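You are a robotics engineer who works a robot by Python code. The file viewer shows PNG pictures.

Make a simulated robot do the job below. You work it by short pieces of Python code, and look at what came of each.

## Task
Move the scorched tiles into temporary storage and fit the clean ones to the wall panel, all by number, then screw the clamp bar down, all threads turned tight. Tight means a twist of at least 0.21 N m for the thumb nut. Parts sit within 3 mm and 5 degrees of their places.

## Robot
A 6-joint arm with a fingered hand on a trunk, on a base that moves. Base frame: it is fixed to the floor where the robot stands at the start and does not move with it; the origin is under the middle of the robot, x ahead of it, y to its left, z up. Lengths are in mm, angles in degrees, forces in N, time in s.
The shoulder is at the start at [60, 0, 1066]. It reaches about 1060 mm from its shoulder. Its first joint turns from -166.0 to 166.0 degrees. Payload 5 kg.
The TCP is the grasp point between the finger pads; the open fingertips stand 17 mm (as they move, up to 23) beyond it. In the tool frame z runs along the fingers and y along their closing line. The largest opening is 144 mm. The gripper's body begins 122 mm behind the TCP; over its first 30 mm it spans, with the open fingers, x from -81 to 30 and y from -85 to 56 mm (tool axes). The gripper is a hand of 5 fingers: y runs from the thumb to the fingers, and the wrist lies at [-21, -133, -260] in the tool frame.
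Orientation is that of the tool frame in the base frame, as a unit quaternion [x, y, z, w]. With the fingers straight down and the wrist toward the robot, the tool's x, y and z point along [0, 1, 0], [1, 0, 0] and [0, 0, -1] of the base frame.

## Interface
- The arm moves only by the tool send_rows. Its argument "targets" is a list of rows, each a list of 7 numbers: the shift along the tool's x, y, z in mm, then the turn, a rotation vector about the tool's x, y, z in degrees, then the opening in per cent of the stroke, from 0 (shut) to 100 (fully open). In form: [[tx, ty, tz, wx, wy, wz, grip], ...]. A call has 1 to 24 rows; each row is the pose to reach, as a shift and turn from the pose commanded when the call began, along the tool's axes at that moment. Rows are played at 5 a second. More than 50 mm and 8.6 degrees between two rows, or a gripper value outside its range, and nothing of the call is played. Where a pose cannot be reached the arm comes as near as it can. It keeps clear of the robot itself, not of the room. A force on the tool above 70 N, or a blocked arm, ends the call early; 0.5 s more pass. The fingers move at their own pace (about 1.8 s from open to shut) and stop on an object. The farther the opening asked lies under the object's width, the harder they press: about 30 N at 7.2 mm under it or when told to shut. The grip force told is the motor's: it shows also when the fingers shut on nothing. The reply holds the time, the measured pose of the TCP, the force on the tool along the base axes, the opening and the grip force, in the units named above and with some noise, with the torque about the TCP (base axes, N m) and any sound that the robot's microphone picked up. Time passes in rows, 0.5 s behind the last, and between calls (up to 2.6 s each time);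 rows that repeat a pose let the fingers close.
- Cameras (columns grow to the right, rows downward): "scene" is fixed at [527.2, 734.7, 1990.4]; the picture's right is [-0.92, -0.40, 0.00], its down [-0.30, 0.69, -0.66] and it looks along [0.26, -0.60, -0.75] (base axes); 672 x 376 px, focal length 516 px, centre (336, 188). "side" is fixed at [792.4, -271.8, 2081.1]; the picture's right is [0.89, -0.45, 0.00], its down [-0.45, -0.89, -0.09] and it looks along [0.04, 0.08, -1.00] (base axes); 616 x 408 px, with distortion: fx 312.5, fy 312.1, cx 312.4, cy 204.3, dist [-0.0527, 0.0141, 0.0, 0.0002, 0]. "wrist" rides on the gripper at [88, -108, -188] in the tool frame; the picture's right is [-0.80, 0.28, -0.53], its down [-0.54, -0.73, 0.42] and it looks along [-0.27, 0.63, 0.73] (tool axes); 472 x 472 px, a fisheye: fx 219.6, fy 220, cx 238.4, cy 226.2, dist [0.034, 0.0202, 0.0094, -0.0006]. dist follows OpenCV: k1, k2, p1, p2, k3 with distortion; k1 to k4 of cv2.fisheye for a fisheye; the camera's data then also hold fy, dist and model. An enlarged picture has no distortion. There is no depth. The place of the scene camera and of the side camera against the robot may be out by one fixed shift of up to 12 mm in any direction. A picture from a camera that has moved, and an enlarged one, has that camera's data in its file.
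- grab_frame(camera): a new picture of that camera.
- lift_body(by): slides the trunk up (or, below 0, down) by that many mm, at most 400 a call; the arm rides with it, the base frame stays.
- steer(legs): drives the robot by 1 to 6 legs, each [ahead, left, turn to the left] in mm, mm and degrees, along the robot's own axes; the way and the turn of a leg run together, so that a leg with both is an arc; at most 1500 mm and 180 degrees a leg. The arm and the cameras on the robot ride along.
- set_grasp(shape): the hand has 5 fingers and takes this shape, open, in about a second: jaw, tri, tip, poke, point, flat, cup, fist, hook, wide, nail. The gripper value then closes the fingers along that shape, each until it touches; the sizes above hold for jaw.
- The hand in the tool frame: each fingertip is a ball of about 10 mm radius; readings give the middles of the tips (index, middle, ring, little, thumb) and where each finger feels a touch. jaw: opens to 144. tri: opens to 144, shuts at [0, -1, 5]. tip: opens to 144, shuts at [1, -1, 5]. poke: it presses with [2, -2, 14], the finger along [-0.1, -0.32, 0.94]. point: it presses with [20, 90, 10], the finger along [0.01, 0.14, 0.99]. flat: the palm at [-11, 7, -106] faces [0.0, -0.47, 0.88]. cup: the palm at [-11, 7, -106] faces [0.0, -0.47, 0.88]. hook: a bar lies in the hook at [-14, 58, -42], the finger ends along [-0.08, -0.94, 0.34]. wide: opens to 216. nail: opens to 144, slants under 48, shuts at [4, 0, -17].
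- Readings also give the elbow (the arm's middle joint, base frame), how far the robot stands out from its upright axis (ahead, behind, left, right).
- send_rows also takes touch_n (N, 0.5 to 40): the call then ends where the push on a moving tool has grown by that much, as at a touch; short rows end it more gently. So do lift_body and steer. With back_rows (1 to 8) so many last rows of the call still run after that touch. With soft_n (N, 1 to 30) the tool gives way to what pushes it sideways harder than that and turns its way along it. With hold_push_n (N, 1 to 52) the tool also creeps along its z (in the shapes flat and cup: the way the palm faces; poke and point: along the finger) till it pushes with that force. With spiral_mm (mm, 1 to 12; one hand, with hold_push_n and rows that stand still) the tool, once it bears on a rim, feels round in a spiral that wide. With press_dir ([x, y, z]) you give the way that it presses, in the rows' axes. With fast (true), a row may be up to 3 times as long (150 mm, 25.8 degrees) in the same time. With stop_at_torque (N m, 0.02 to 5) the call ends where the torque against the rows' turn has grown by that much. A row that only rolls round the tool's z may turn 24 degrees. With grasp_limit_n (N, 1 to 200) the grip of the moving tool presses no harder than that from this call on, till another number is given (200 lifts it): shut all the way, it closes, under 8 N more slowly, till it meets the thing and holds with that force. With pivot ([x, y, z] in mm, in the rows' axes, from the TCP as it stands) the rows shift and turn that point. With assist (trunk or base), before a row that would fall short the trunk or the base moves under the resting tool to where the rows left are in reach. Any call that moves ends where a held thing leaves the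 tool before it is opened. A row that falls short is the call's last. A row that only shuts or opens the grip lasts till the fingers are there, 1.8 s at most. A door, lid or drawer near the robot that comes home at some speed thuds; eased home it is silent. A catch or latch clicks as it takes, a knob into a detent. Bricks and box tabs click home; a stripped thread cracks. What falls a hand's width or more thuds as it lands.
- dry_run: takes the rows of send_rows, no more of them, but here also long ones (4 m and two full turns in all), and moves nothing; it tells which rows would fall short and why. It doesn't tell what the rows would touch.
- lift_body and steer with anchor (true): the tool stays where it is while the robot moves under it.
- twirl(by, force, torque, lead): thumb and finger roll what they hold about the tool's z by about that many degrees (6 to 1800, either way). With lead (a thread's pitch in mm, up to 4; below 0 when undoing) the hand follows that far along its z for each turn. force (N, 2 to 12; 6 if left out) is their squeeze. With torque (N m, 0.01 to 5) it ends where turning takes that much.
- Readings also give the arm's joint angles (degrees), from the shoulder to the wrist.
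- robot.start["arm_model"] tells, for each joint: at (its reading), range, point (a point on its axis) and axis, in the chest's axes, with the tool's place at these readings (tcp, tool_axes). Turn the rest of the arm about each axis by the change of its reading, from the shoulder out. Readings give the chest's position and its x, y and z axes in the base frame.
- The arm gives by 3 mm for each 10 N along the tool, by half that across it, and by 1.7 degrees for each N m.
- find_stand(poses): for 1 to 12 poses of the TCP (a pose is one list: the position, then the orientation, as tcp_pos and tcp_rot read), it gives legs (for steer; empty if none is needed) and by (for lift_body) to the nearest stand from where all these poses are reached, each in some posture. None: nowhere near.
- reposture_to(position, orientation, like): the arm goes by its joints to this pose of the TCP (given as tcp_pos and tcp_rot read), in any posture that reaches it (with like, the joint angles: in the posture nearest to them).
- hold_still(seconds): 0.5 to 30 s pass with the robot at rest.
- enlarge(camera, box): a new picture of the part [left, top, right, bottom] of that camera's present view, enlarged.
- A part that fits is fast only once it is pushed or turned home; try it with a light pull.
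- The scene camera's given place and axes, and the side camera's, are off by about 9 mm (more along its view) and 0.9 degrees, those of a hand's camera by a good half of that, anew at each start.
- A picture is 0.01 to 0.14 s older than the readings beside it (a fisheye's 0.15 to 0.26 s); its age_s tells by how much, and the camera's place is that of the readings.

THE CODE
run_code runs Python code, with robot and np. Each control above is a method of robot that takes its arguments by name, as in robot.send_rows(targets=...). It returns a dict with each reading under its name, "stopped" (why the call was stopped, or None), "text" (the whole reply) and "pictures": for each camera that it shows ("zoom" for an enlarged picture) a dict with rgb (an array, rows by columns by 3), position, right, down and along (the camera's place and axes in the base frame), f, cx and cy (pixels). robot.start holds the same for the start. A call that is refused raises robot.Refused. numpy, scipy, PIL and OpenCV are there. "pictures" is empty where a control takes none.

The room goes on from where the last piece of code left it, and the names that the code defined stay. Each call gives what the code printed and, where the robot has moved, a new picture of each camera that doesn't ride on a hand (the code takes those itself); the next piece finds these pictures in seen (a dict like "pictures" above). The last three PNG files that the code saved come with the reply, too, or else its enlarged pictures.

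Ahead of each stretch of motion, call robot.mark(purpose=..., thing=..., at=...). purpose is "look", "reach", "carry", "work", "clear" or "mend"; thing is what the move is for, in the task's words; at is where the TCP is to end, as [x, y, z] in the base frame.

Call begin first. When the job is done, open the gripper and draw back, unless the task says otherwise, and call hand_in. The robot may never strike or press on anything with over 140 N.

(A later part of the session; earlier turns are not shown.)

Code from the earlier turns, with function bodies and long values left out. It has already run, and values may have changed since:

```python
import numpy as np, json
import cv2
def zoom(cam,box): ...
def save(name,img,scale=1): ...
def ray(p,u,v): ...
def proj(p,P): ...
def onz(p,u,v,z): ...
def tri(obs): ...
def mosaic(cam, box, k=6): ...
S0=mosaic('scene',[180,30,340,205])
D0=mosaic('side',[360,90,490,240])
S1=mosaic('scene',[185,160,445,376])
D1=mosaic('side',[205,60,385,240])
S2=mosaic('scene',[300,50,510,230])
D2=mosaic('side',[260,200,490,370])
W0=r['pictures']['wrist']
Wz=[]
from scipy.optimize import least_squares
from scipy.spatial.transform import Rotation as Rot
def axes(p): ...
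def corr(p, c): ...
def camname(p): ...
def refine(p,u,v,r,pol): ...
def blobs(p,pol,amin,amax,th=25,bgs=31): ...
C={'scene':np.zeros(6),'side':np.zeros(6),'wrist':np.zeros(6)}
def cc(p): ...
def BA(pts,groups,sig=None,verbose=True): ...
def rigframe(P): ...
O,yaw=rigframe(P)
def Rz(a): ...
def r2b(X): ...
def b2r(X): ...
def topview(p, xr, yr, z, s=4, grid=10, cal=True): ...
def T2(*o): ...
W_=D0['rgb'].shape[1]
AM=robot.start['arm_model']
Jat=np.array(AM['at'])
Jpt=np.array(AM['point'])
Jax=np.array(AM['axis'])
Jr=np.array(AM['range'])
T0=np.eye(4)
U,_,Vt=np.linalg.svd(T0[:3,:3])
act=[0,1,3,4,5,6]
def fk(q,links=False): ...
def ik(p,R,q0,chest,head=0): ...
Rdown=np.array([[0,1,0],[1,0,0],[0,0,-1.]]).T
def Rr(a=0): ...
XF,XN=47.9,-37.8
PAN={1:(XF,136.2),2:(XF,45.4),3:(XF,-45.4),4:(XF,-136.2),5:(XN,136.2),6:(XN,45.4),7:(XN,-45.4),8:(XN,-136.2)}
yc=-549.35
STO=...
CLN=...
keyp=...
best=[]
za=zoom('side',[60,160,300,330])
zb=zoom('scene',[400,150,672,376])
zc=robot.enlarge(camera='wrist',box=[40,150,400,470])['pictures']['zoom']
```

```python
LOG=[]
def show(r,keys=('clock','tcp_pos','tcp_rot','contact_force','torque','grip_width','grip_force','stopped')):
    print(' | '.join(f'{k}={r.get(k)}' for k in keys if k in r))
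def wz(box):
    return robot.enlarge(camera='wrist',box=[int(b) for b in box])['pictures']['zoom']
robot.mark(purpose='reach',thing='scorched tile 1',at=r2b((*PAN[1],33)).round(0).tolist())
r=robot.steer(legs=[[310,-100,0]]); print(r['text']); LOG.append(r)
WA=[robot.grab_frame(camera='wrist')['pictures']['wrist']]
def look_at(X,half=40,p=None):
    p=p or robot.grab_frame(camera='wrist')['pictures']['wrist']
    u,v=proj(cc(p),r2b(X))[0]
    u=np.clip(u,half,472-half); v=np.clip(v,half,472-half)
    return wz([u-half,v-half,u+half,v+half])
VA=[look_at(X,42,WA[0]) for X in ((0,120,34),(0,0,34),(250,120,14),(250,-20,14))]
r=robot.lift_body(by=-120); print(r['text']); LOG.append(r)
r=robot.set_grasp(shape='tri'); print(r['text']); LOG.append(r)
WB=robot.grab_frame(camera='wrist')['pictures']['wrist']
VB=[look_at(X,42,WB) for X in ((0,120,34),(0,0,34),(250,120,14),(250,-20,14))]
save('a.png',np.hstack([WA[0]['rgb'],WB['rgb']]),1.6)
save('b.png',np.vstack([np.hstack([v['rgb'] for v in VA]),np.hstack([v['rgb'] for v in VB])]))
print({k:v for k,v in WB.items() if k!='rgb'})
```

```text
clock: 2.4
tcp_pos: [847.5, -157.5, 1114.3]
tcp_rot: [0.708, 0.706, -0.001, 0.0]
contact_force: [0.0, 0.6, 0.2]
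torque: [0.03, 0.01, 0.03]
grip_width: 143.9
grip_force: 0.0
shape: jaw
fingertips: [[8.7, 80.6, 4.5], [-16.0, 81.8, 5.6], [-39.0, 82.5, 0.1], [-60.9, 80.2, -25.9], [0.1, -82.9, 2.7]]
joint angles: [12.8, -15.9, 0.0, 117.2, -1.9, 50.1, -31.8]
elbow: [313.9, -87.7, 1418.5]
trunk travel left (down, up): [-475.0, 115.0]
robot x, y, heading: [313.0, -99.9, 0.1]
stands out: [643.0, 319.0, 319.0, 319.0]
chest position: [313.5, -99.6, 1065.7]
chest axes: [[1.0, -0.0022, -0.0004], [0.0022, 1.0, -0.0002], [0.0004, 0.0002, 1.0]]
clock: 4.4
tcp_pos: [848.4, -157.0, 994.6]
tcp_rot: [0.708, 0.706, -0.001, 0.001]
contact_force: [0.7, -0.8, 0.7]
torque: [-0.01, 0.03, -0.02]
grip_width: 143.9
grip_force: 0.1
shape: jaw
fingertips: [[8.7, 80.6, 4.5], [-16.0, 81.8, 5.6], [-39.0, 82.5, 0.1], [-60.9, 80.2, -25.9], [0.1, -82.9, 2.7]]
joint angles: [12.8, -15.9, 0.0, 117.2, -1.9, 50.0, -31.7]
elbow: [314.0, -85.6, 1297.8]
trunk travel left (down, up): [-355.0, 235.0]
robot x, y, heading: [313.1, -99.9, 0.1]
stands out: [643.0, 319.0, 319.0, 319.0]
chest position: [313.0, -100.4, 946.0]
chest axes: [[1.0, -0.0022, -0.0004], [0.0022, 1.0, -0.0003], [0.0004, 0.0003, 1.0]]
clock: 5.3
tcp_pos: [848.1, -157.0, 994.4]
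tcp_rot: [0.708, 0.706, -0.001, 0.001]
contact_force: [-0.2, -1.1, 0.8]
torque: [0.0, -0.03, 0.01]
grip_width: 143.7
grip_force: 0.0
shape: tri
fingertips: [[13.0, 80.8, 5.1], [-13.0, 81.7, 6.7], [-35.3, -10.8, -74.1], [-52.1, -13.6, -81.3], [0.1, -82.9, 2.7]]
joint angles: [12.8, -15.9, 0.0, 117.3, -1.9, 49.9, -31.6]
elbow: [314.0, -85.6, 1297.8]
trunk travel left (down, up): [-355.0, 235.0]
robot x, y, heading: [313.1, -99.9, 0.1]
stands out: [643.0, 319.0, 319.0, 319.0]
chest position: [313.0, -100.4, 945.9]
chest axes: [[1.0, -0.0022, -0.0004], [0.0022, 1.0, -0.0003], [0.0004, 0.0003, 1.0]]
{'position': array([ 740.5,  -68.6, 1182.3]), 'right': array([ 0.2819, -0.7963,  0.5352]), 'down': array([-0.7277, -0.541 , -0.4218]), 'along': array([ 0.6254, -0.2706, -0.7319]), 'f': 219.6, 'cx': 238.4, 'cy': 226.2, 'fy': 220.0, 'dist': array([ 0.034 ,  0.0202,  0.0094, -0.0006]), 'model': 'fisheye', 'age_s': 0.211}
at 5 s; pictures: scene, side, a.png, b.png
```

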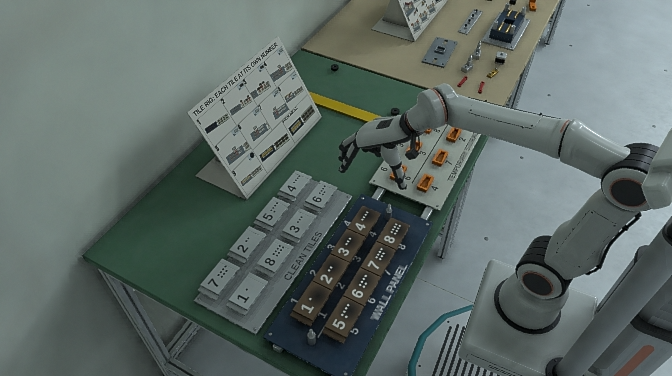

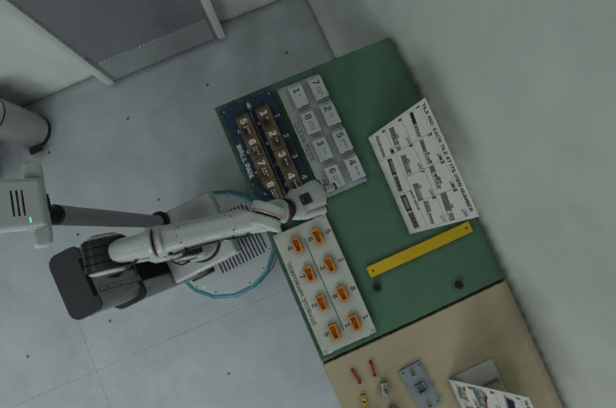

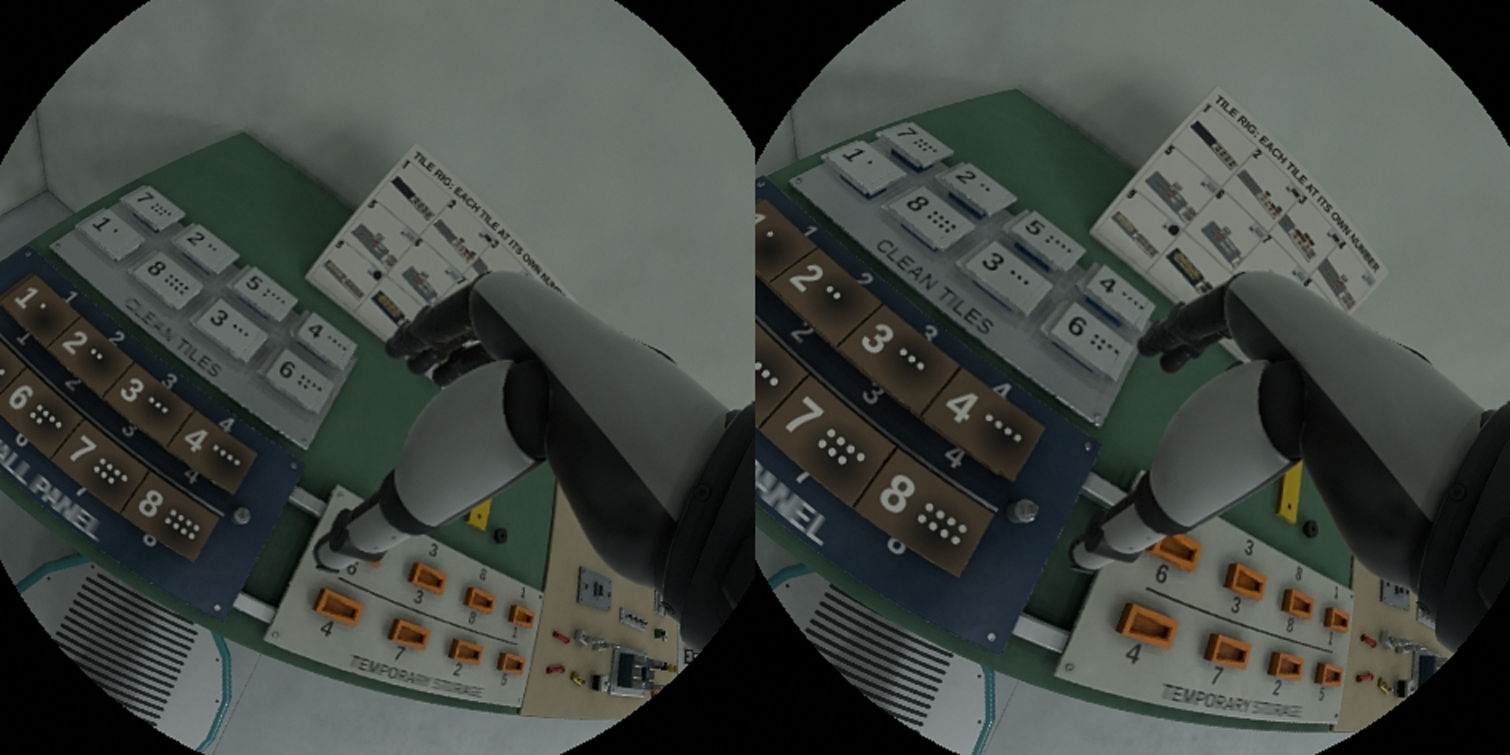

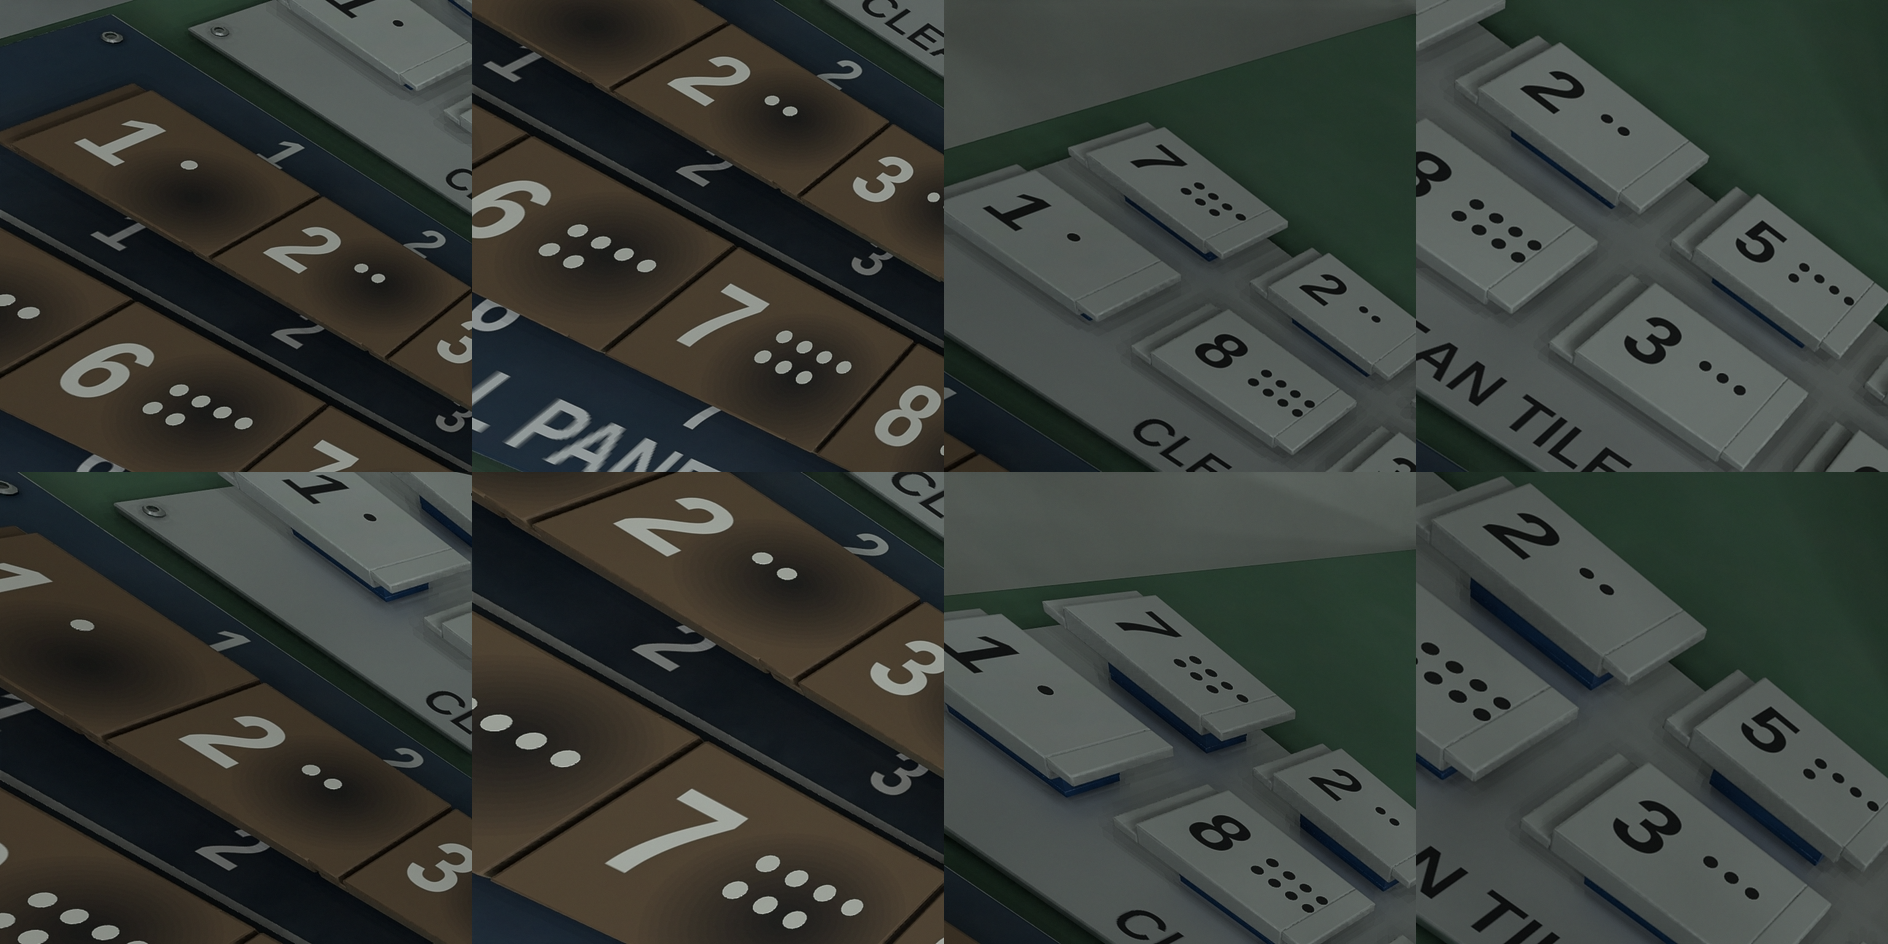

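```python
for i in range(5):
    r=robot.grab_frame(camera='wrist'); p=r['pictures']['wrist']; print(list(r.keys()) if i==0 else '',p['position'],p['right'],p['along'])
def dots(n):
    return np.array([[5.08-10.1*(i//4),-5.8-9.58*(i%4),0] for i in range(n)])
ZT=34.2; ZC=13.9
state={('s',n):np.array([*PAN[n],ZT]) for n in PAN}; state.update({('c',n):np.array([*CLN[n],ZC]) for n in CLN})
def modeldots(skip=()):
    X=[];pol=[]
    for (k,n),c in state.items():
        if c is None or (k,n) in skip: continue
        for d in dots(n): X.append(c+d); pol.append(1 if k=='s' else -1)
    return np.array(X),np.array(pol)
def match(p,tol=3.5,skip=()):
    X,pol=modeldots(skip); q=cc(p); uv=proj(q,r2b(X)); out=[]
    H,W=p['rgb'].shape[:2]
    g=cv2.cvtColor(p['rgb'],cv2.COLOR_RGB2GRAY)
    for x,pl,(u,v) in zip(X,pol,uv):
        e=proj(q,r2b([x+[2.9,0,0],x+[0,2.9,0]]))-[u,v]; rad=np.linalg.svd(e)[1]
        if not(12<u<W-12 and 12<v<H-12) or rad[1]<1.5: continue
        out.append((x,pl,u,v,rad))
    if not out: return []
    # global shift by correlation
    gb=cv2.GaussianBlur(g.astype(np.float32),(0,0),max(1,np.mean([o[4][1] for o in out])*0.5)); 
    gm=cv2.GaussianBlur(g.astype(np.float32),(0,0),np.mean([o[4][0] for o in out])*1.6); d=gb-gm
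    R=int(np.mean([o[4][0] for o in out])*tol/2.9)+1
    dp=np.pad(d,R+1); sc=np.zeros((2*R+1,2*R+1))
    for x,pl,u,v,rad in out:
        ui,vi=int(round(u))+R+1,int(round(v))+R+1; sc+=pl*dp[vi-R:vi+R+1,ui-R:ui+R+1]
    dv,du=np.array(np.unravel_index(sc.argmax(),sc.shape))-R
    res=[]
    for x,pl,u,v,rad in out:
        rr=refine(p,u+du,v+dv,int(rad[0]*1.45)+3,pl)
        if rr is None: continue
        ui,vi=int(round(rr[0])),int(round(rr[1]))
        if np.hypot(rr[0]-u-du,rr[1]-v-dv)<rad[0]*0.8 and pl*d[vi,ui]>6: res.append((x,rr))
    return res
VIEWS=[]
def addview(pics,skip=(),tol=3.5):
    obs=[(p,m) for p in pics for m in [match(p,tol,skip)] if len(m)]
    VIEWS.append([(({k:v for k,v in p.items() if k!='rgb'}),np.array([a for a,b in m]),np.array([b for a,b in m])) for p,m in obs])
    return sum(len(m) for p,m in obs)
VB+= [look_at(X,42,WB) for X in ((0,-70,34),(0,-150,34),(250,-190,14))]
print(addview(Wz),addview(VA),addview(VB))
def pnp(view):
    # correction of this view's camera (camera axes) that fits the rig model at the present rig pose
    def res(c): return np.concatenate([((proj(corr(p,c),r2b(X))-uv)).ravel() for p,X,uv in view])
    s=least_squares(res,C['wrist'],loss='soft_l1',f_scale=0.7); return s.x,np.sqrt(np.mean(s.fun**2)),len(s.fun)//2
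for v in VIEWS:
    c,e,n=pnp(v); print(c[:3].round(2),(axes(v[0][0])@c[3:]).round(2),round(e,2),n)
```

```text
['stopped', 'text', 'taken', 'pictures'] [ 740.5  -68.6 1182.3] [ 0.2819 -0.7963  0.5352] [ 0.6254 -0.2706 -0.7319]
 [ 740.5  -68.6 1182.3] [ 0.2819 -0.7963  0.5352] [ 0.6254 -0.2706 -0.7319]
 [ 740.5  -68.6 1182.3] [ 0.2819 -0.7963  0.5352] [ 0.6254 -0.2706 -0.7319]
 [ 740.5  -68.6 1182.3] [ 0.2819 -0.7963  0.5352] [ 0.6254 -0.2706 -0.7319]
 [ 740.5  -68.6 1182.3] [ 0.2819 -0.7963  0.5352] [ 0.6254 -0.2706 -0.7319]
78 62 84
[-0.22 -0.24 -0.26] [-1.38 -0.23  0.22] 0.05 78
[-0.24 -0.25 -0.26] [ 0.13 -3.5   1.3 ] 0.16 62
[-0.19 -0.25 -0.2 ] [ 0.73 -4.95 -0.03] 0.15 84
at 5 s; pictures: 095_zoom.png, 096_zoom.png, 097_zoom.png
```

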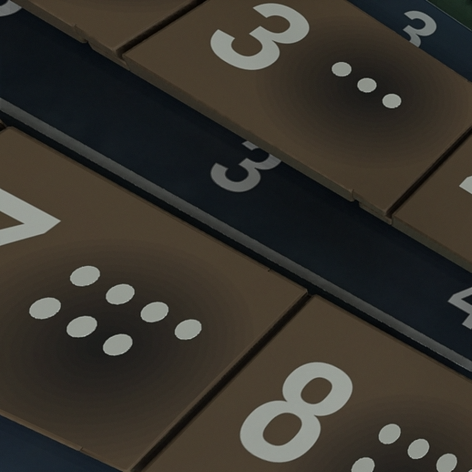

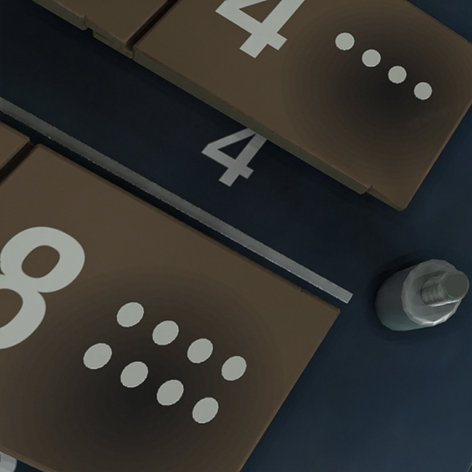

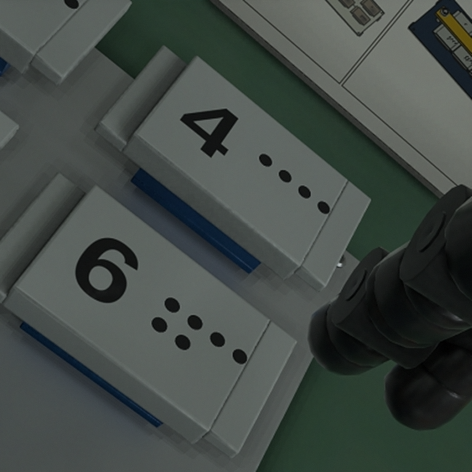

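```python
# shift the rig frame to this stand's readings (the fixed cameras' corrections go along)
def shift_rig(d,dyaw=0):
    global O,yaw
    for nm,p in (('scene',S1),('side',D1)):
        q=cc(p); pos=b2r(q['position']); Rc=Rz(yaw).T@axes(q)
        pos2=Rz(yaw+dyaw)@pos+O+d; R2=Rz(yaw+dyaw)@Rc
        R=axes(p); U,_,Vt=np.linalg.svd(R); R=U@Vt
        C[nm]=np.concatenate([np.degrees(Rot.from_matrix(R.T@R2).as_rotvec()),R.T@(pos2-np.array(p['position']))])
    O=O+d; yaw=yaw+dyaw
C['wrist']=np.array([-0.21,-0.25,-0.23,0,0,0])
shift_rig(np.array([-0.5,4.3,-0.6]))
last=LOG[-1]; GRIP=100.
def pose(r=None):
    r=r or last
    return np.array(r['tcp_pos'],float),Rot.from_quat(r['tcp_rot']).as_matrix()
def rp(r=None):
    p,R=pose(r); return b2r(p)
def rerr(r=None,a=0):
    p,R=pose(r); return Rz(yaw).T@np.degrees(Rot.from_matrix(R@Rr(a).T).as_rotvec())
def curve(W,rad=40):
    W=[np.array(w,float) for w in W]; out=[W[0]]
    for a,b,c in zip(W[:-2],W[1:-1],W[2:]):
        la,lc=np.linalg.norm(a-b),np.linalg.norm(c-b)
        p0=b+(a-b)/max(la,1e-6)*min(rad,la*0.5); p2=b+(c-b)/max(lc,1e-6)*min(rad*1.5,lc*0.5)
        for t in np.linspace(0,1,14): out.append((1-t)**2*p0+2*t*(1-t)*b+t*t*p2)
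    out.append(W[-1]); return np.array(out)
def profile(L,vmax,acc,v0=0,v1=0,nmin=1):
    s=np.linspace(0,L,400); v=np.minimum(vmax,np.minimum(np.sqrt(v0**2+2*acc*s),np.sqrt(v1**2+2*acc*(L-s))))
    vm=(v[1:]+v[:-1])/2; t=np.concatenate([[0],np.cumsum(np.diff(s)/np.maximum(vm,1e-6))])
    n=max(nmin,int(np.ceil(t[-1]))); return np.interp(np.arange(1,n+1)/n*t[-1],t,s)
def plan(W,R1=None,grip=None,vmax=48,acc=16,rad=40,gspan=(0,1),rspan=(0,1),nmin=1,start=None):
    # W: waypoints in rig axes; gives absolute poses in the base frame
    p0,R0=start or pose(); R1=Rr() if R1 is None else R1
    c=curve([p0]+[r2b(w) for w in W],rad); d=np.concatenate([[0],np.cumsum(np.linalg.norm(np.diff(c,axis=0),axis=1))])
    L=max(d[-1],1e-3); rv=Rot.from_matrix(R0.T@R1).as_rotvec()
    ss=profile(L,vmax,acc,nmin=nmin); g1=GRIP if grip is None else grip; out=[]
    for s in ss:
        p=np.array([np.interp(s,d,c[:,i]) for i in range(3)]); f=s/L
        fr=np.clip((f-rspan[0])/(rspan[1]-rspan[0]),0,1); fg=np.clip((f-gspan[0])/(gspan[1]-gspan[0]),0,1)
        out.append((p,R0@Rot.from_rotvec(rv*fr).as_matrix(),GRIP+(g1-GRIP)*fg))
    return out
def torows(poses,start=None):
    p0,R0=start or pose()
    return [[*(R0.T@(p-p0)).round(2).tolist(),*np.degrees(Rot.from_matrix(R0.T@R).as_rotvec()).round(3).tolist(),round(float(g),2)] for p,R,g in poses]
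def brief(r,a=0):
    print(f"t={r['clock']} rig={rp(r).round(1)} rot={rerr(r,a).round(2)} F={r['contact_force']} T={r['torque']} w={r['grip_width']} gf={r['grip_force']} stop={r['stopped']}")
    for l in r['text'].split('\n'):
        if l.split(':')[0] not in ('clock','tcp_pos','tcp_rot','contact_force','torque','grip_width','grip_force','shape','fingertips','joint angles','elbow','trunk travel left (down, up)','robot x, y, heading','stands out','chest position','chest axes'): print('   >',l)
def send(rows,a=0,**kw):
    global last,GRIP
    r=robot.send_rows(targets=rows,**kw); last=r; LOG.append(r); GRIP=rows[-1][6]; brief(r,a); return r
def go(W,R1=None,grip=None,a=0,kw={},**k):
    return send(torows(plan(W,R1,grip,**k)),a,**kw)
robot.mark(purpose='reach',thing='scorched tile 1',at=r2b((*PAN[1],33)).round(0).tolist())
r=go([(PAN[1][0],PAN[1][1]-20,100),(*PAN[1],68)],grip=46,gspan=(0,0.8))
print(r['text'])
WC=robot.grab_frame(camera='wrist')['pictures']['wrist']
VC=[look_at(X,45,WC) for X in ((48,136,34),(-38,136,34),(204,170,14),(290,120,14),(-38,40,34))]
print(addview(VC)); c,e,n=pnp(VIEWS[-1]); print(c[:3].round(2),(axes(WC)@c[3:]).round(2),round(e,2),n)
hz=wz([120,170,280,330]); save('a.png',hz['rgb'],2)
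def fix_at(cam,X,hw=45):
    p=robot.start['pictures'][cam]; u,v=proj(cc(p),r2b(X))[0]; H,W=p['rgb'].shape[:2]; hh=hw*H/W
    u=np.clip(u,hw,W-hw); v=np.clip(v,hh,H-hh)
    return zoom(cam,[u-hw,v-hh,u+hw,v+hh])
sz=fix_at('scene',(48,136,80),60); save('b.png',sz['rgb'],2)
```

```text
t=8.7 rig=[ 47.2 136.3  69.1] rot=[-0.08  0.08  0.08] F=[-0.6, -0.5, 0.4] T=[0.02, -0.01, 0.05] w=65.9 gf=0.1 stop=None
   > joints allow a turn about the tool's z of: [100.0, -150.0]
clock: 8.7
tcp_pos: [854.2, 207.2, 934.7]
tcp_rot: [0.731, 0.683, -0.001, 0.0]
contact_force: [-0.6, -0.5, 0.4]
torque: [0.02, -0.01, 0.05]
grip_width: 65.9
grip_force: 0.1
shape: tri
fingertips: [[11.7, 43.5, 6.0], [-12.0, 43.0, 4.8], [-35.0, -9.6, -78.5], [-50.9, -12.1, -88.0], [-0.1, -43.9, 4.6]]
joint angles: [-40.3, 2.5, 0.0, 107.3, -49.3, 55.2, 48.2]
elbow: [418.6, -65.4, 1297.0]
joints allow a turn about the tool's z of: [100.0, -150.0]
trunk travel left (down, up): [-355.0, 235.0]
robot x, y, heading: [313.1, -99.9, 0.1]
stands out: [633.0, 319.0, 421.0, 319.0]
chest position: [312.6, -99.4, 945.3]
chest axes: [[1.0, -0.0022, -0.0006], [0.0022, 1.0, -0.0011], [0.0006, 0.0011, 1.0]]
38
[-0.13 -0.17 -0.36] [ 2.64  3.99 -2.61] 0.29 38
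at 9 s; pictures: scene, side, a.png, b.png
```

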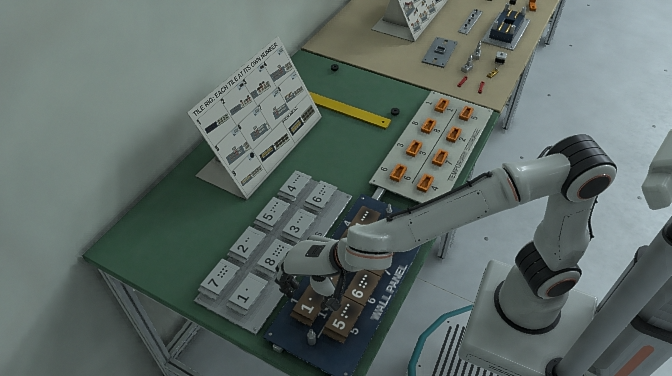

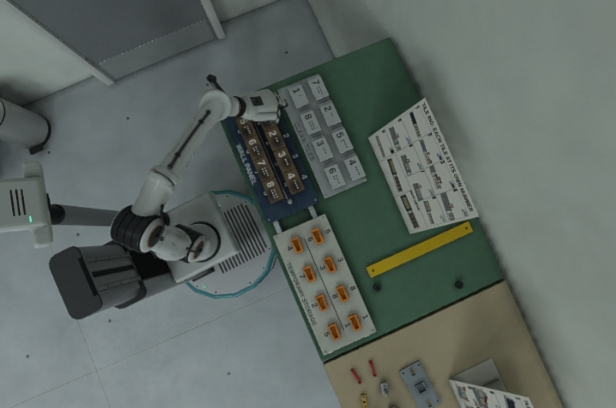

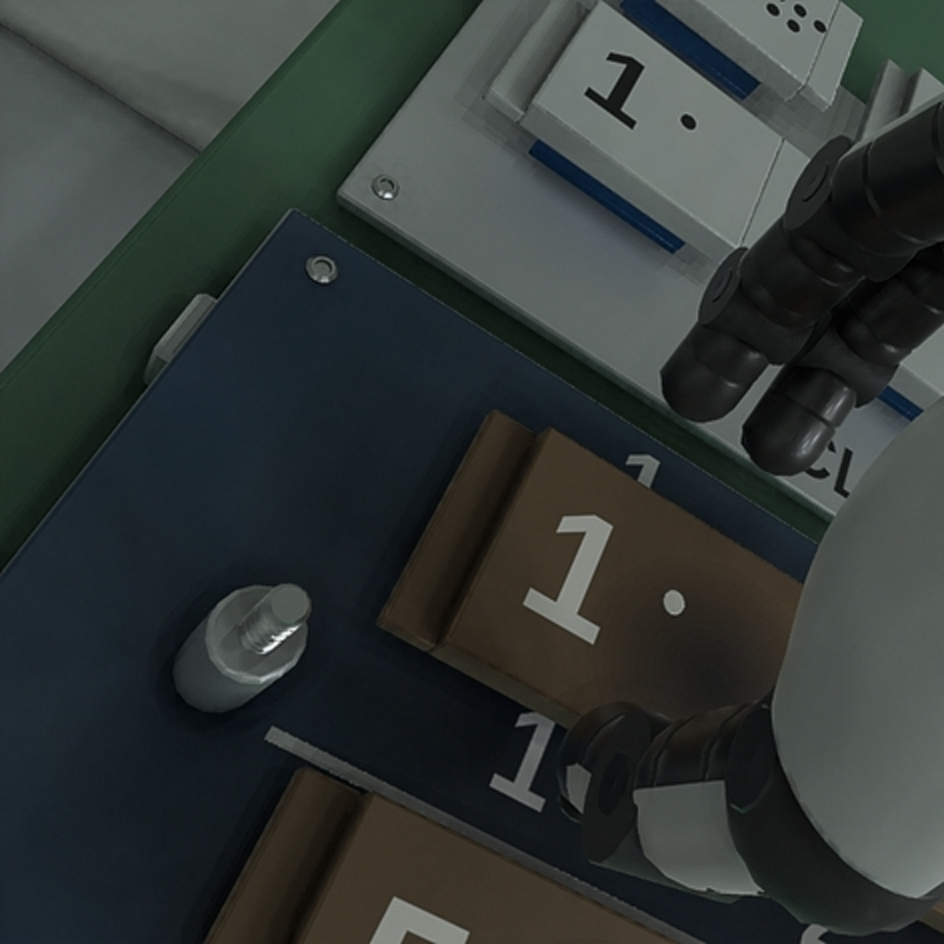

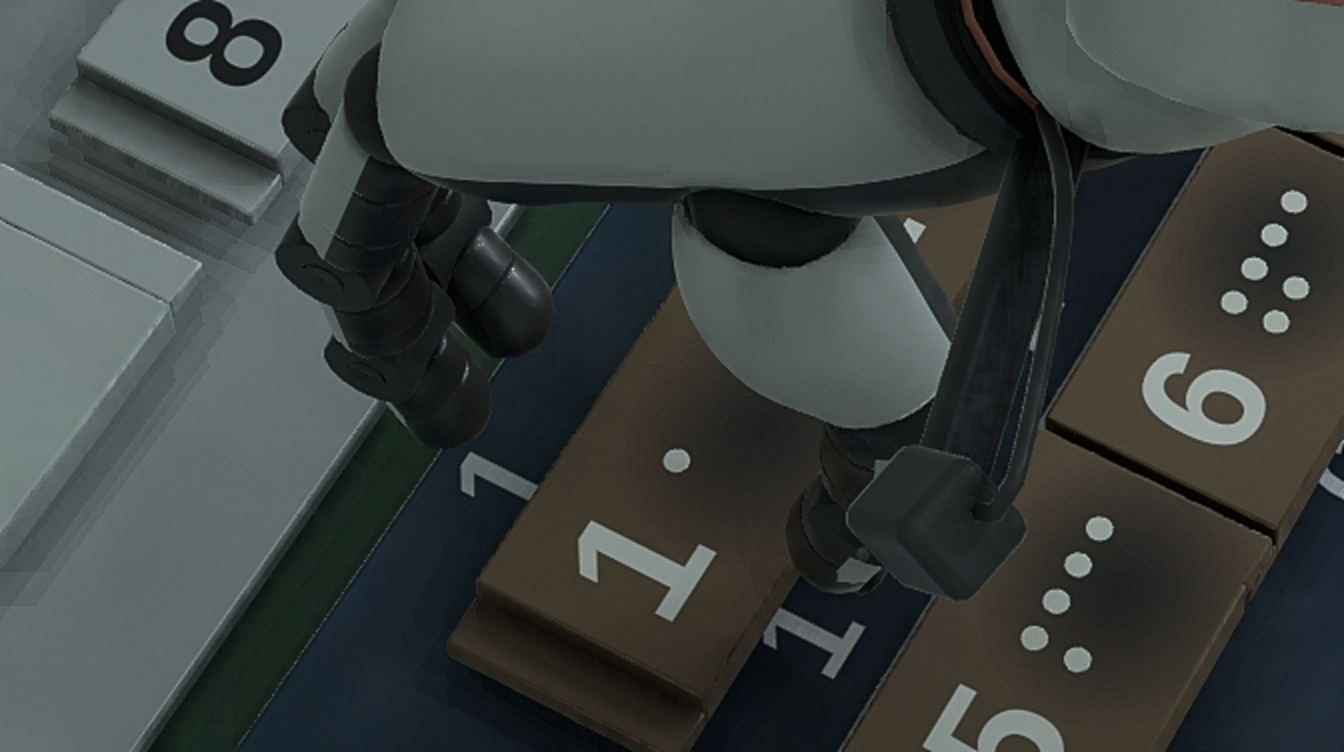

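```python
SC=1.0
def r2b(X): return (np.array(X,float)*SC)@Rz(yaw).T+O
def b2r(X): return ((np.array(X,float)-O)@Rz(yaw))/SC
def campose(view):
    c,e,n=pnp(view); q=corr(view[0][0],c); return b2r(q['position']),Rz(yaw).T@axes(q),np.array(view[0][0]['position']),axes(view[0][0])
CP=[campose(v) for v in VIEWS]
for a in CP: print(a[0].round(1),a[2])
for i in range(len(CP)):
    for j in range(i): print(i,j,np.linalg.norm(CP[i][2]-CP[j][2])/np.linalg.norm(CP[i][0]-CP[j][0]))
c,e,n=pnp(VIEWS[-1]); hq=corr(hz,c)
def ball(p,u,v,r=24):
    return u,v
pt,Rt=pose()
for nm,a,b,tip in (('index',(702/2,380/2),(446/2,402/2),0),('middle',(784/2,431/2),(507/2,310/2),1)):
    X,e=tri([(hq,*a),(cc(sz),*b)]); 
    print(nm,b2r(X).round(1),np.round(e,2),'reading',b2r(pt+Rt@np.array(last['fingertips'][tip])).round(1),'cam-relative',(Rt.T@(X-hq['position'])).round(1))
print('nominal cam in tool',(Rt.T@(np.array(WC['position'])-pt)).round(1))
im=cv2.resize(hz['rgb'],None,fx=2,fy=2,interpolation=cv2.INTER_CUBIC); im=np.clip(im*2.0,0,255).astype(np.uint8)
for tip in (0,1,4):
    X=pt+Rt@np.array(last['fingertips'][tip]); u,v=proj(cc(hz),X)[0]; rr=10*hz['f']/((X-hz['position'])@hz['along'])
    cv2.circle(im,(int(2*u),int(2*v)),int(2*rr),(255,255,0),1)
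save('a.png',im)
```

```text
[-368.4  -64.5  437.2] [ 427.5   31.6 1303.1]
[ -47.3 -147.2  437.5] [ 740.6  -69.8 1302.4]
[ -46.8 -147.4  316.1] [ 740.5  -68.6 1182.3]
[-57.9 226.9 255.7] [ 752.9  300.9 1123.9]
1 0 0.9925877057220321
2 0 0.9905331165328408
2 1 0.989121670122648
3 0 0.9912811430440666
3 1 0.9894056341733761
3 2 0.9868796403541827
index [ 95.3 151.3  54.5] [0.08 0.08] reading [ 90.7 148.   63.1] cam-relative [-75.5 153.4 201.1]
middle [ 95.1 127.4  56.1] [0.12 0.12] reading [ 90.3 124.3  64.3] cam-relative [-99.4 153.2 199.6]
nominal cam in tool [  86.3 -107.7 -189.2]
at 9 s; pictures: a.png
```

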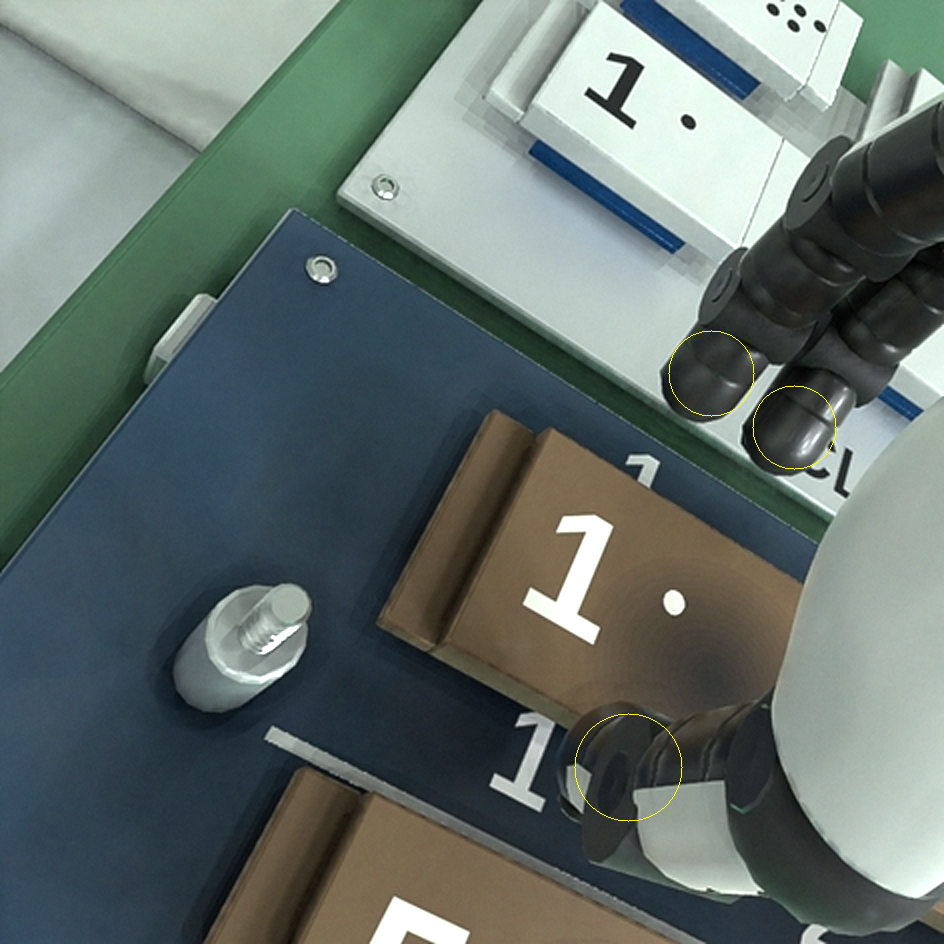

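```python
FIX={}
for nm,p in (('scene',S1),('side',D1)):
    q=cc(p); FIX[nm]=(b2r(q['position']),Rz(yaw).T@axes(q))
def cc(p):
    nm=camname(p)
    if nm=='wrist': return corr(p,C['wrist'])
    q=dict(p); q['position']=r2b(FIX[nm][0]); q['right'],q['down'],q['along']=(Rz(yaw)@FIX[nm][1]).T; return q
# nominal camera in the tool frame, from the readings
Rct=np.mean([pose(r)[1].T@axes(w) for r,w in ((LOG[0],WA[0]),(LOG[2],WB),(LOG[3],WC),(robot.start,W0))],0); U,_,Vt=np.linalg.svd(Rct); Rct=U@Vt
for r,w in ((LOG[0],WA[0]),(LOG[2],WB),(LOG[3],WC),(robot.start,W0)): print((pose(r)[1].T@(np.array(w['position'])-pose(r)[0])).round(1))
CAMN=np.array([87.6,-107.7,-188.4]); CAMT=np.array([86.4,-108.5,-193.0])
C['wrist']=np.array([-0.19,-0.23,-0.27,*(Rct.T@(CAMT-CAMN))])
SC=0.990
def fitrig(idx):
    def res(x):
        out=[]
        for i in idx:
            pr,Rr_,pb,Rb=CP[i]
            out.append((Rz(x[3])@pr*SC+x[:3]-(pb+Rb@C['wrist'][3:]))/0.8)
            Rt_=Rb@Rot.from_rotvec(np.radians(x[4:7])).as_matrix()
            out.append(np.degrees(Rot.from_matrix(Rz(x[3])@Rr_@Rt_.T).as_rotvec())/0.1)
        return np.concatenate(out)
    s=least_squares(res,[*O,yaw,*C['wrist'][:3]]); return s
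s=fitrig([1,2,3]); print(s.x[:3],np.degrees(s.x[3]),s.x[4:],s.fun.reshape(-1,6).round(1))
O=s.x[:3].copy(); yaw=s.x[3]; C['wrist'][:3]=s.x[4:]
Rct_true=Rct@Rot.from_rotvec(np.radians(C['wrist'][:3])).as_matrix()
def vis(view=None):
    pr,Rc,pb,Rb=campose(view or VIEWS[-1]); Rt=Rc@Rct_true.T
    return pr-Rt@CAMT/SC, np.degrees(Rot.from_matrix(Rt@Rdown.T).as_rotvec())
print('seen',vis(),'read',rp(),rerr())
```

```text
[  87.1 -107.4 -188.1]
[  87.6 -107.8 -188.1]
[  86.3 -107.7 -189.2]
[  87.  -107.4 -190.4]
[795.31819121  72.14585296 874.3689407 ] -3.5649567875209973 [ 0.031439   -0.39176995 -0.5709665 ] [[-0.4  0.8  0.7  0.1  0.5 -0.3]
 [ 0.4 -1.   0.5  0.7 -0.  -0.4]
 [ 0.   0.2 -1.2 -0.8 -0.5  0.7]]
seen (array([ 51.09628634, 138.81779697,  60.83589233]), array([-0.07761883,  0.03487674, -0.28441906])) read [ 50.87897935 139.85261253  60.94046394] [-0.08347427  0.07843561 -0.32350386]
at 9 s; pictures: none, as the robot has not moved
```

```python
def viewcam(p,view):
    c,e,n=pnp(view); return corr(p,c)
def onplane(q,u,v,ax,val):
    o,d=ray(q,u,v); o=b2r(o); d=d@Rz(yaw); return (o+d*(val-o[ax])/d[ax]).round(1)
q=viewcam(Wz[1],VIEWS[0])
for nm,uv in (('top corner lip',(595,779)),('lip bottom',(586,789)),('body bottom',(534,770)),('top left',(292,563)),('bottom left',(276,577))): print(nm,onplane(q,uv[0]/2,uv[1]/2,0,XN-27.5))
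for nm,uv in (('sock bottom R',(481,745)),('sock bottom L',(291,609))): print(nm,onplane(q,uv[0]/2,uv[1]/2,0,XN-15.3))
q=viewcam(Wz[2],VIEWS[0])
for nm,uv in (('top corner',(316,396)),('body bottom',(309,417)),('top left',(124,227)),('bottom left',(118,254))): print(nm,onplane(q,uv[0]/2,uv[1]/2,0,204.3-27.5))
for nm,uv in (('sock bottom R',(289,432)),('sock bottom L',(148,315))): print(nm,onplane(q,uv[0]/2,uv[1]/2,0,204.3-15.3))
```

```text
top corner lip [ -65.3 -185.5   34.8]
lip bottom [ -65.3 -186.2   29.6]
body bottom [ -65.3 -174.5   23.4]
top left [-65.3 -99.4  32. ]
bottom left [-65.3 -98.9  24.1]
sock bottom R [ -53.1 -165.2    2. ]
sock bottom L [ -53.1 -108.1    0.6]
top corner [176.8 139.9  11.1]
body bottom [176.8 139.7   2.2]
top left [176.8 216.1  13.5]
bottom left [176.8 215.9   3.3]
sock bottom R [189.  148.9 -18.5]
sock bottom L [189.  207.1 -18.5]
at 9 s; pictures: none, as the robot has not moved
```

```python
ZG=33.6
r=go([(*PAN[1],ZG)],vmax=12,acc=6,kw=dict(touch_n=6))
if not r['stopped']:
    r=send([[0,0,0,0,0,0,30]]*3); print(r['text'])
def handview():
    return wz([140,190,260,310])
hz=handview(); save('a.png',np.clip(hz['rgb']*1.6,0,255).astype(np.uint8),2)
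sz=fix_at('scene',(48,136,40),45); save('b.png',sz['rgb'],2)
```

```text
t=10.4 rig=[ 47.9 134.3  34.6] rot=[-0.08  0.08 -0.32] F=[0.6, 0.1, 0.0] T=[0.0, 0.01, 0.01] w=65.9 gf=0.0 stop=None
   > joints allow a turn about the tool's z of: [120.0, -30.0]
t=11.9 rig=[ 46.7 134.6  32.7] rot=[-0.08  0.08 -0.32] F=[-2.9, 1.0, 0.7] T=[0.01, 0.0, -0.06] w=49.6 gf=28.6 stop=None
   > mean force: [-1.9, 0.58, 0.37]
   > touch: [[12.9, 27.6, 4.6], [-12.2, 27.7, 4.7], -, -, [0.4, -26.8, 3.9]]
   > joints allow a turn about the tool's z of: [120.0, -30.0]
clock: 11.9
tcp_pos: [849.7, 202.3, 906.7]
tcp_rot: [0.731, 0.683, -0.001, 0.0]
contact_force: [-2.9, 1.0, 0.7]
mean force: [-1.9, 0.58, 0.37]
torque: [0.01, 0.0, -0.06]
grip_width: 49.6
grip_force: 28.6
shape: tri
fingertips: [[13.1, 34.9, 3.7], [-11.9, 35.4, 4.7], [-34.9, -8.4, -91.7], [-52.5, -9.3, -97.6], [-0.3, -34.6, 4.3]]
touch: [[12.9, 27.6, 4.6], [-12.2, 27.7, 4.7], -, -, [0.4, -26.8, 3.9]]
joint angles: [-40.3, 3.0, 0.0, 110.7, -50.3, 51.5, 52.4]
elbow: [416.4, -64.1, 1297.2]
joints allow a turn about the tool's z of: [120.0, -30.0]
trunk travel left (down, up): [-355.0, 235.0]
robot x, y, heading: [313.1, -99.9, 0.1]
stands out: [624.0, 319.0, 418.0, 319.0]
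chest position: [312.4, -99.4, 945.3]
chest axes: [[1.0, -0.0022, -0.0004], [0.0022, 1.0, -0.0011], [0.0004, 0.0011, 1.0]]
at 12 s; pictures: scene, side, a.png, b.png
```

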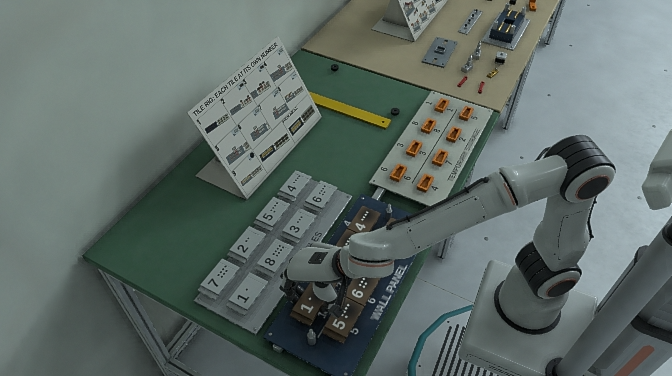

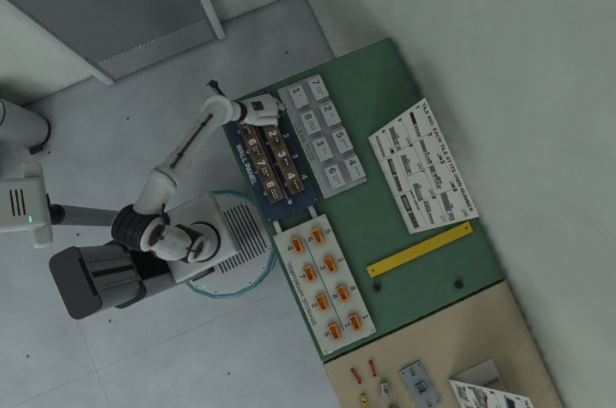

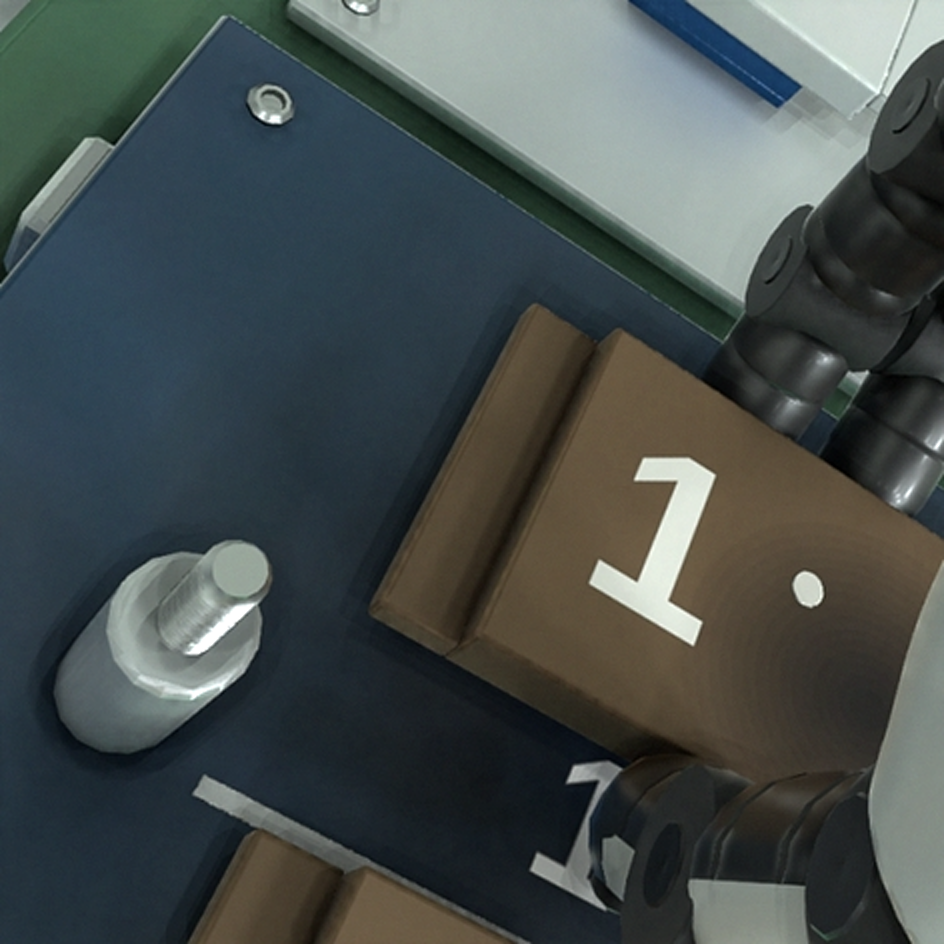

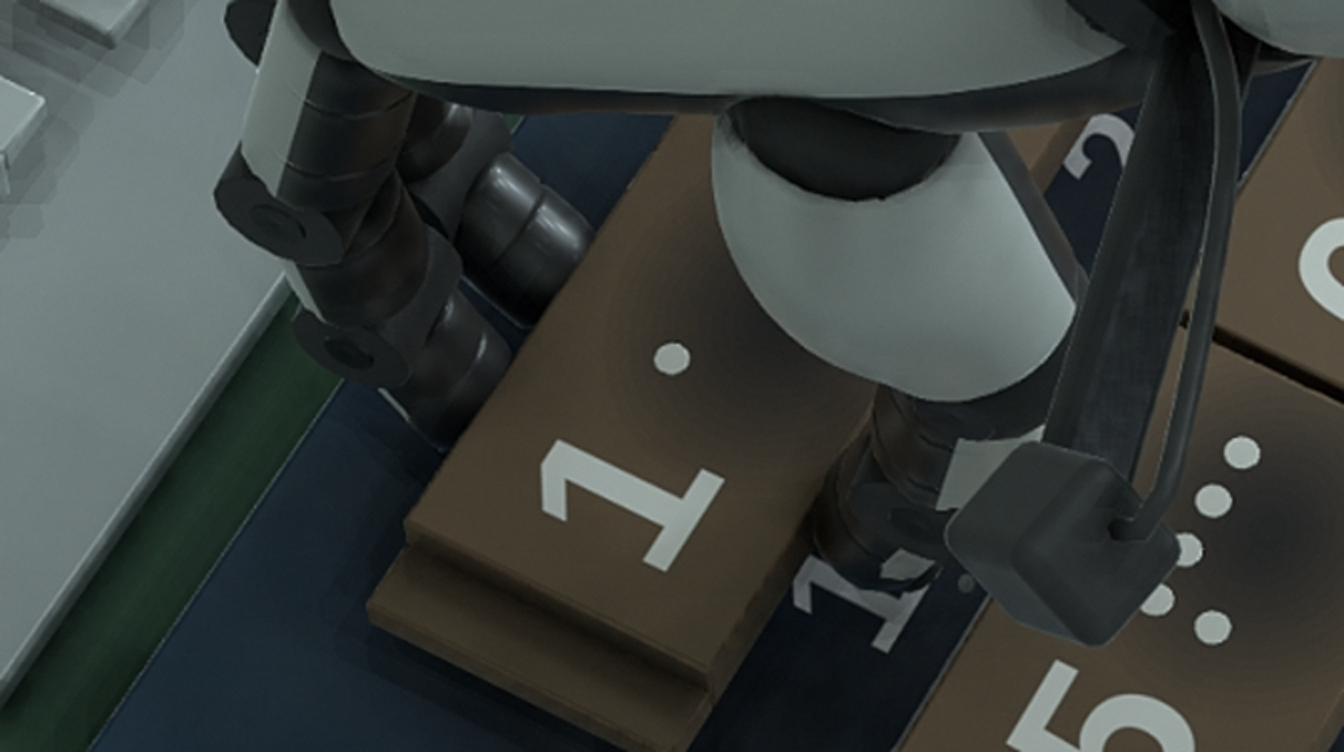

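```python
def survey(targets,skip=(),half=45):
    w=robot.grab_frame(camera='wrist')['pictures']['wrist']
    pics=[look_at(X,half,w) for X in targets]
    n=addview(pics,skip); return w,pics,n
w,pics,n=survey(((-38,136,34),(204,170,14),(290,120,14),(-38,40,34)),skip=[('s',1)])
print(n,'seen',[a.round(2) for a in vis()],'read',rp().round(1))
def camread(w):
    R=axes(w)@Rct.T; return b2r(np.array(w['position'])-R@CAMN), Rz(yaw).T@np.degrees(Rot.from_matrix(R@Rr().T).as_rotvec())
print('cam read',[a.round(2) for a in camread(w)],[a.round(2) for a in camread(WC)])
G0=dict(hz=hz,vis=vis(),read=rp())
robot.mark(purpose='carry',thing='scorched tile 1',at=r2b((*STO[1],ZG)).round(0).tolist())
state[('s',1)]=None
r=send([[0,0,-z,0,0,0,30] for z in (3,8,15,24)],touch_n=15)
hz=handview(); save('a.png',np.clip(np.hstack([G0['hz']['rgb'],hz['rgb']])*1.6,0,255).astype(np.uint8),1.5)
sz=fix_at('scene',(48,136,40),45); save('b.png',sz['rgb'],2)
```

```text
37 seen [array([ 47.32, 134.81,  33.33]), array([-0.02,  0.11, -0.35])] read [ 46.7 134.6  32.7]
cam read [array([ 47.05, 134.49,  33.46]), array([-0.02,  0.18, -0.4 ])] [array([ 50.83, 138.81,  61.58]), array([ 0.  ,  0.09, -0.35])]
t=13.3 rig=[ 48.1 134.5  56.5] rot=[-0.08  0.08 -0.32] F=[-0.5, -0.8, -1.2] T=[0.02, 0.01, 0.0] w=48.8 gf=24.2 stop=None
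   > touch: [[12.5, 28.1, 5.0], [-11.8, 27.8, 6.0], -, -, [0.5, -27.0, 3.5]]
   > joints allow a turn about the tool's z of: [110.0, -150.0]
at 13 s; pictures: scene, side, a.png, b.png
```

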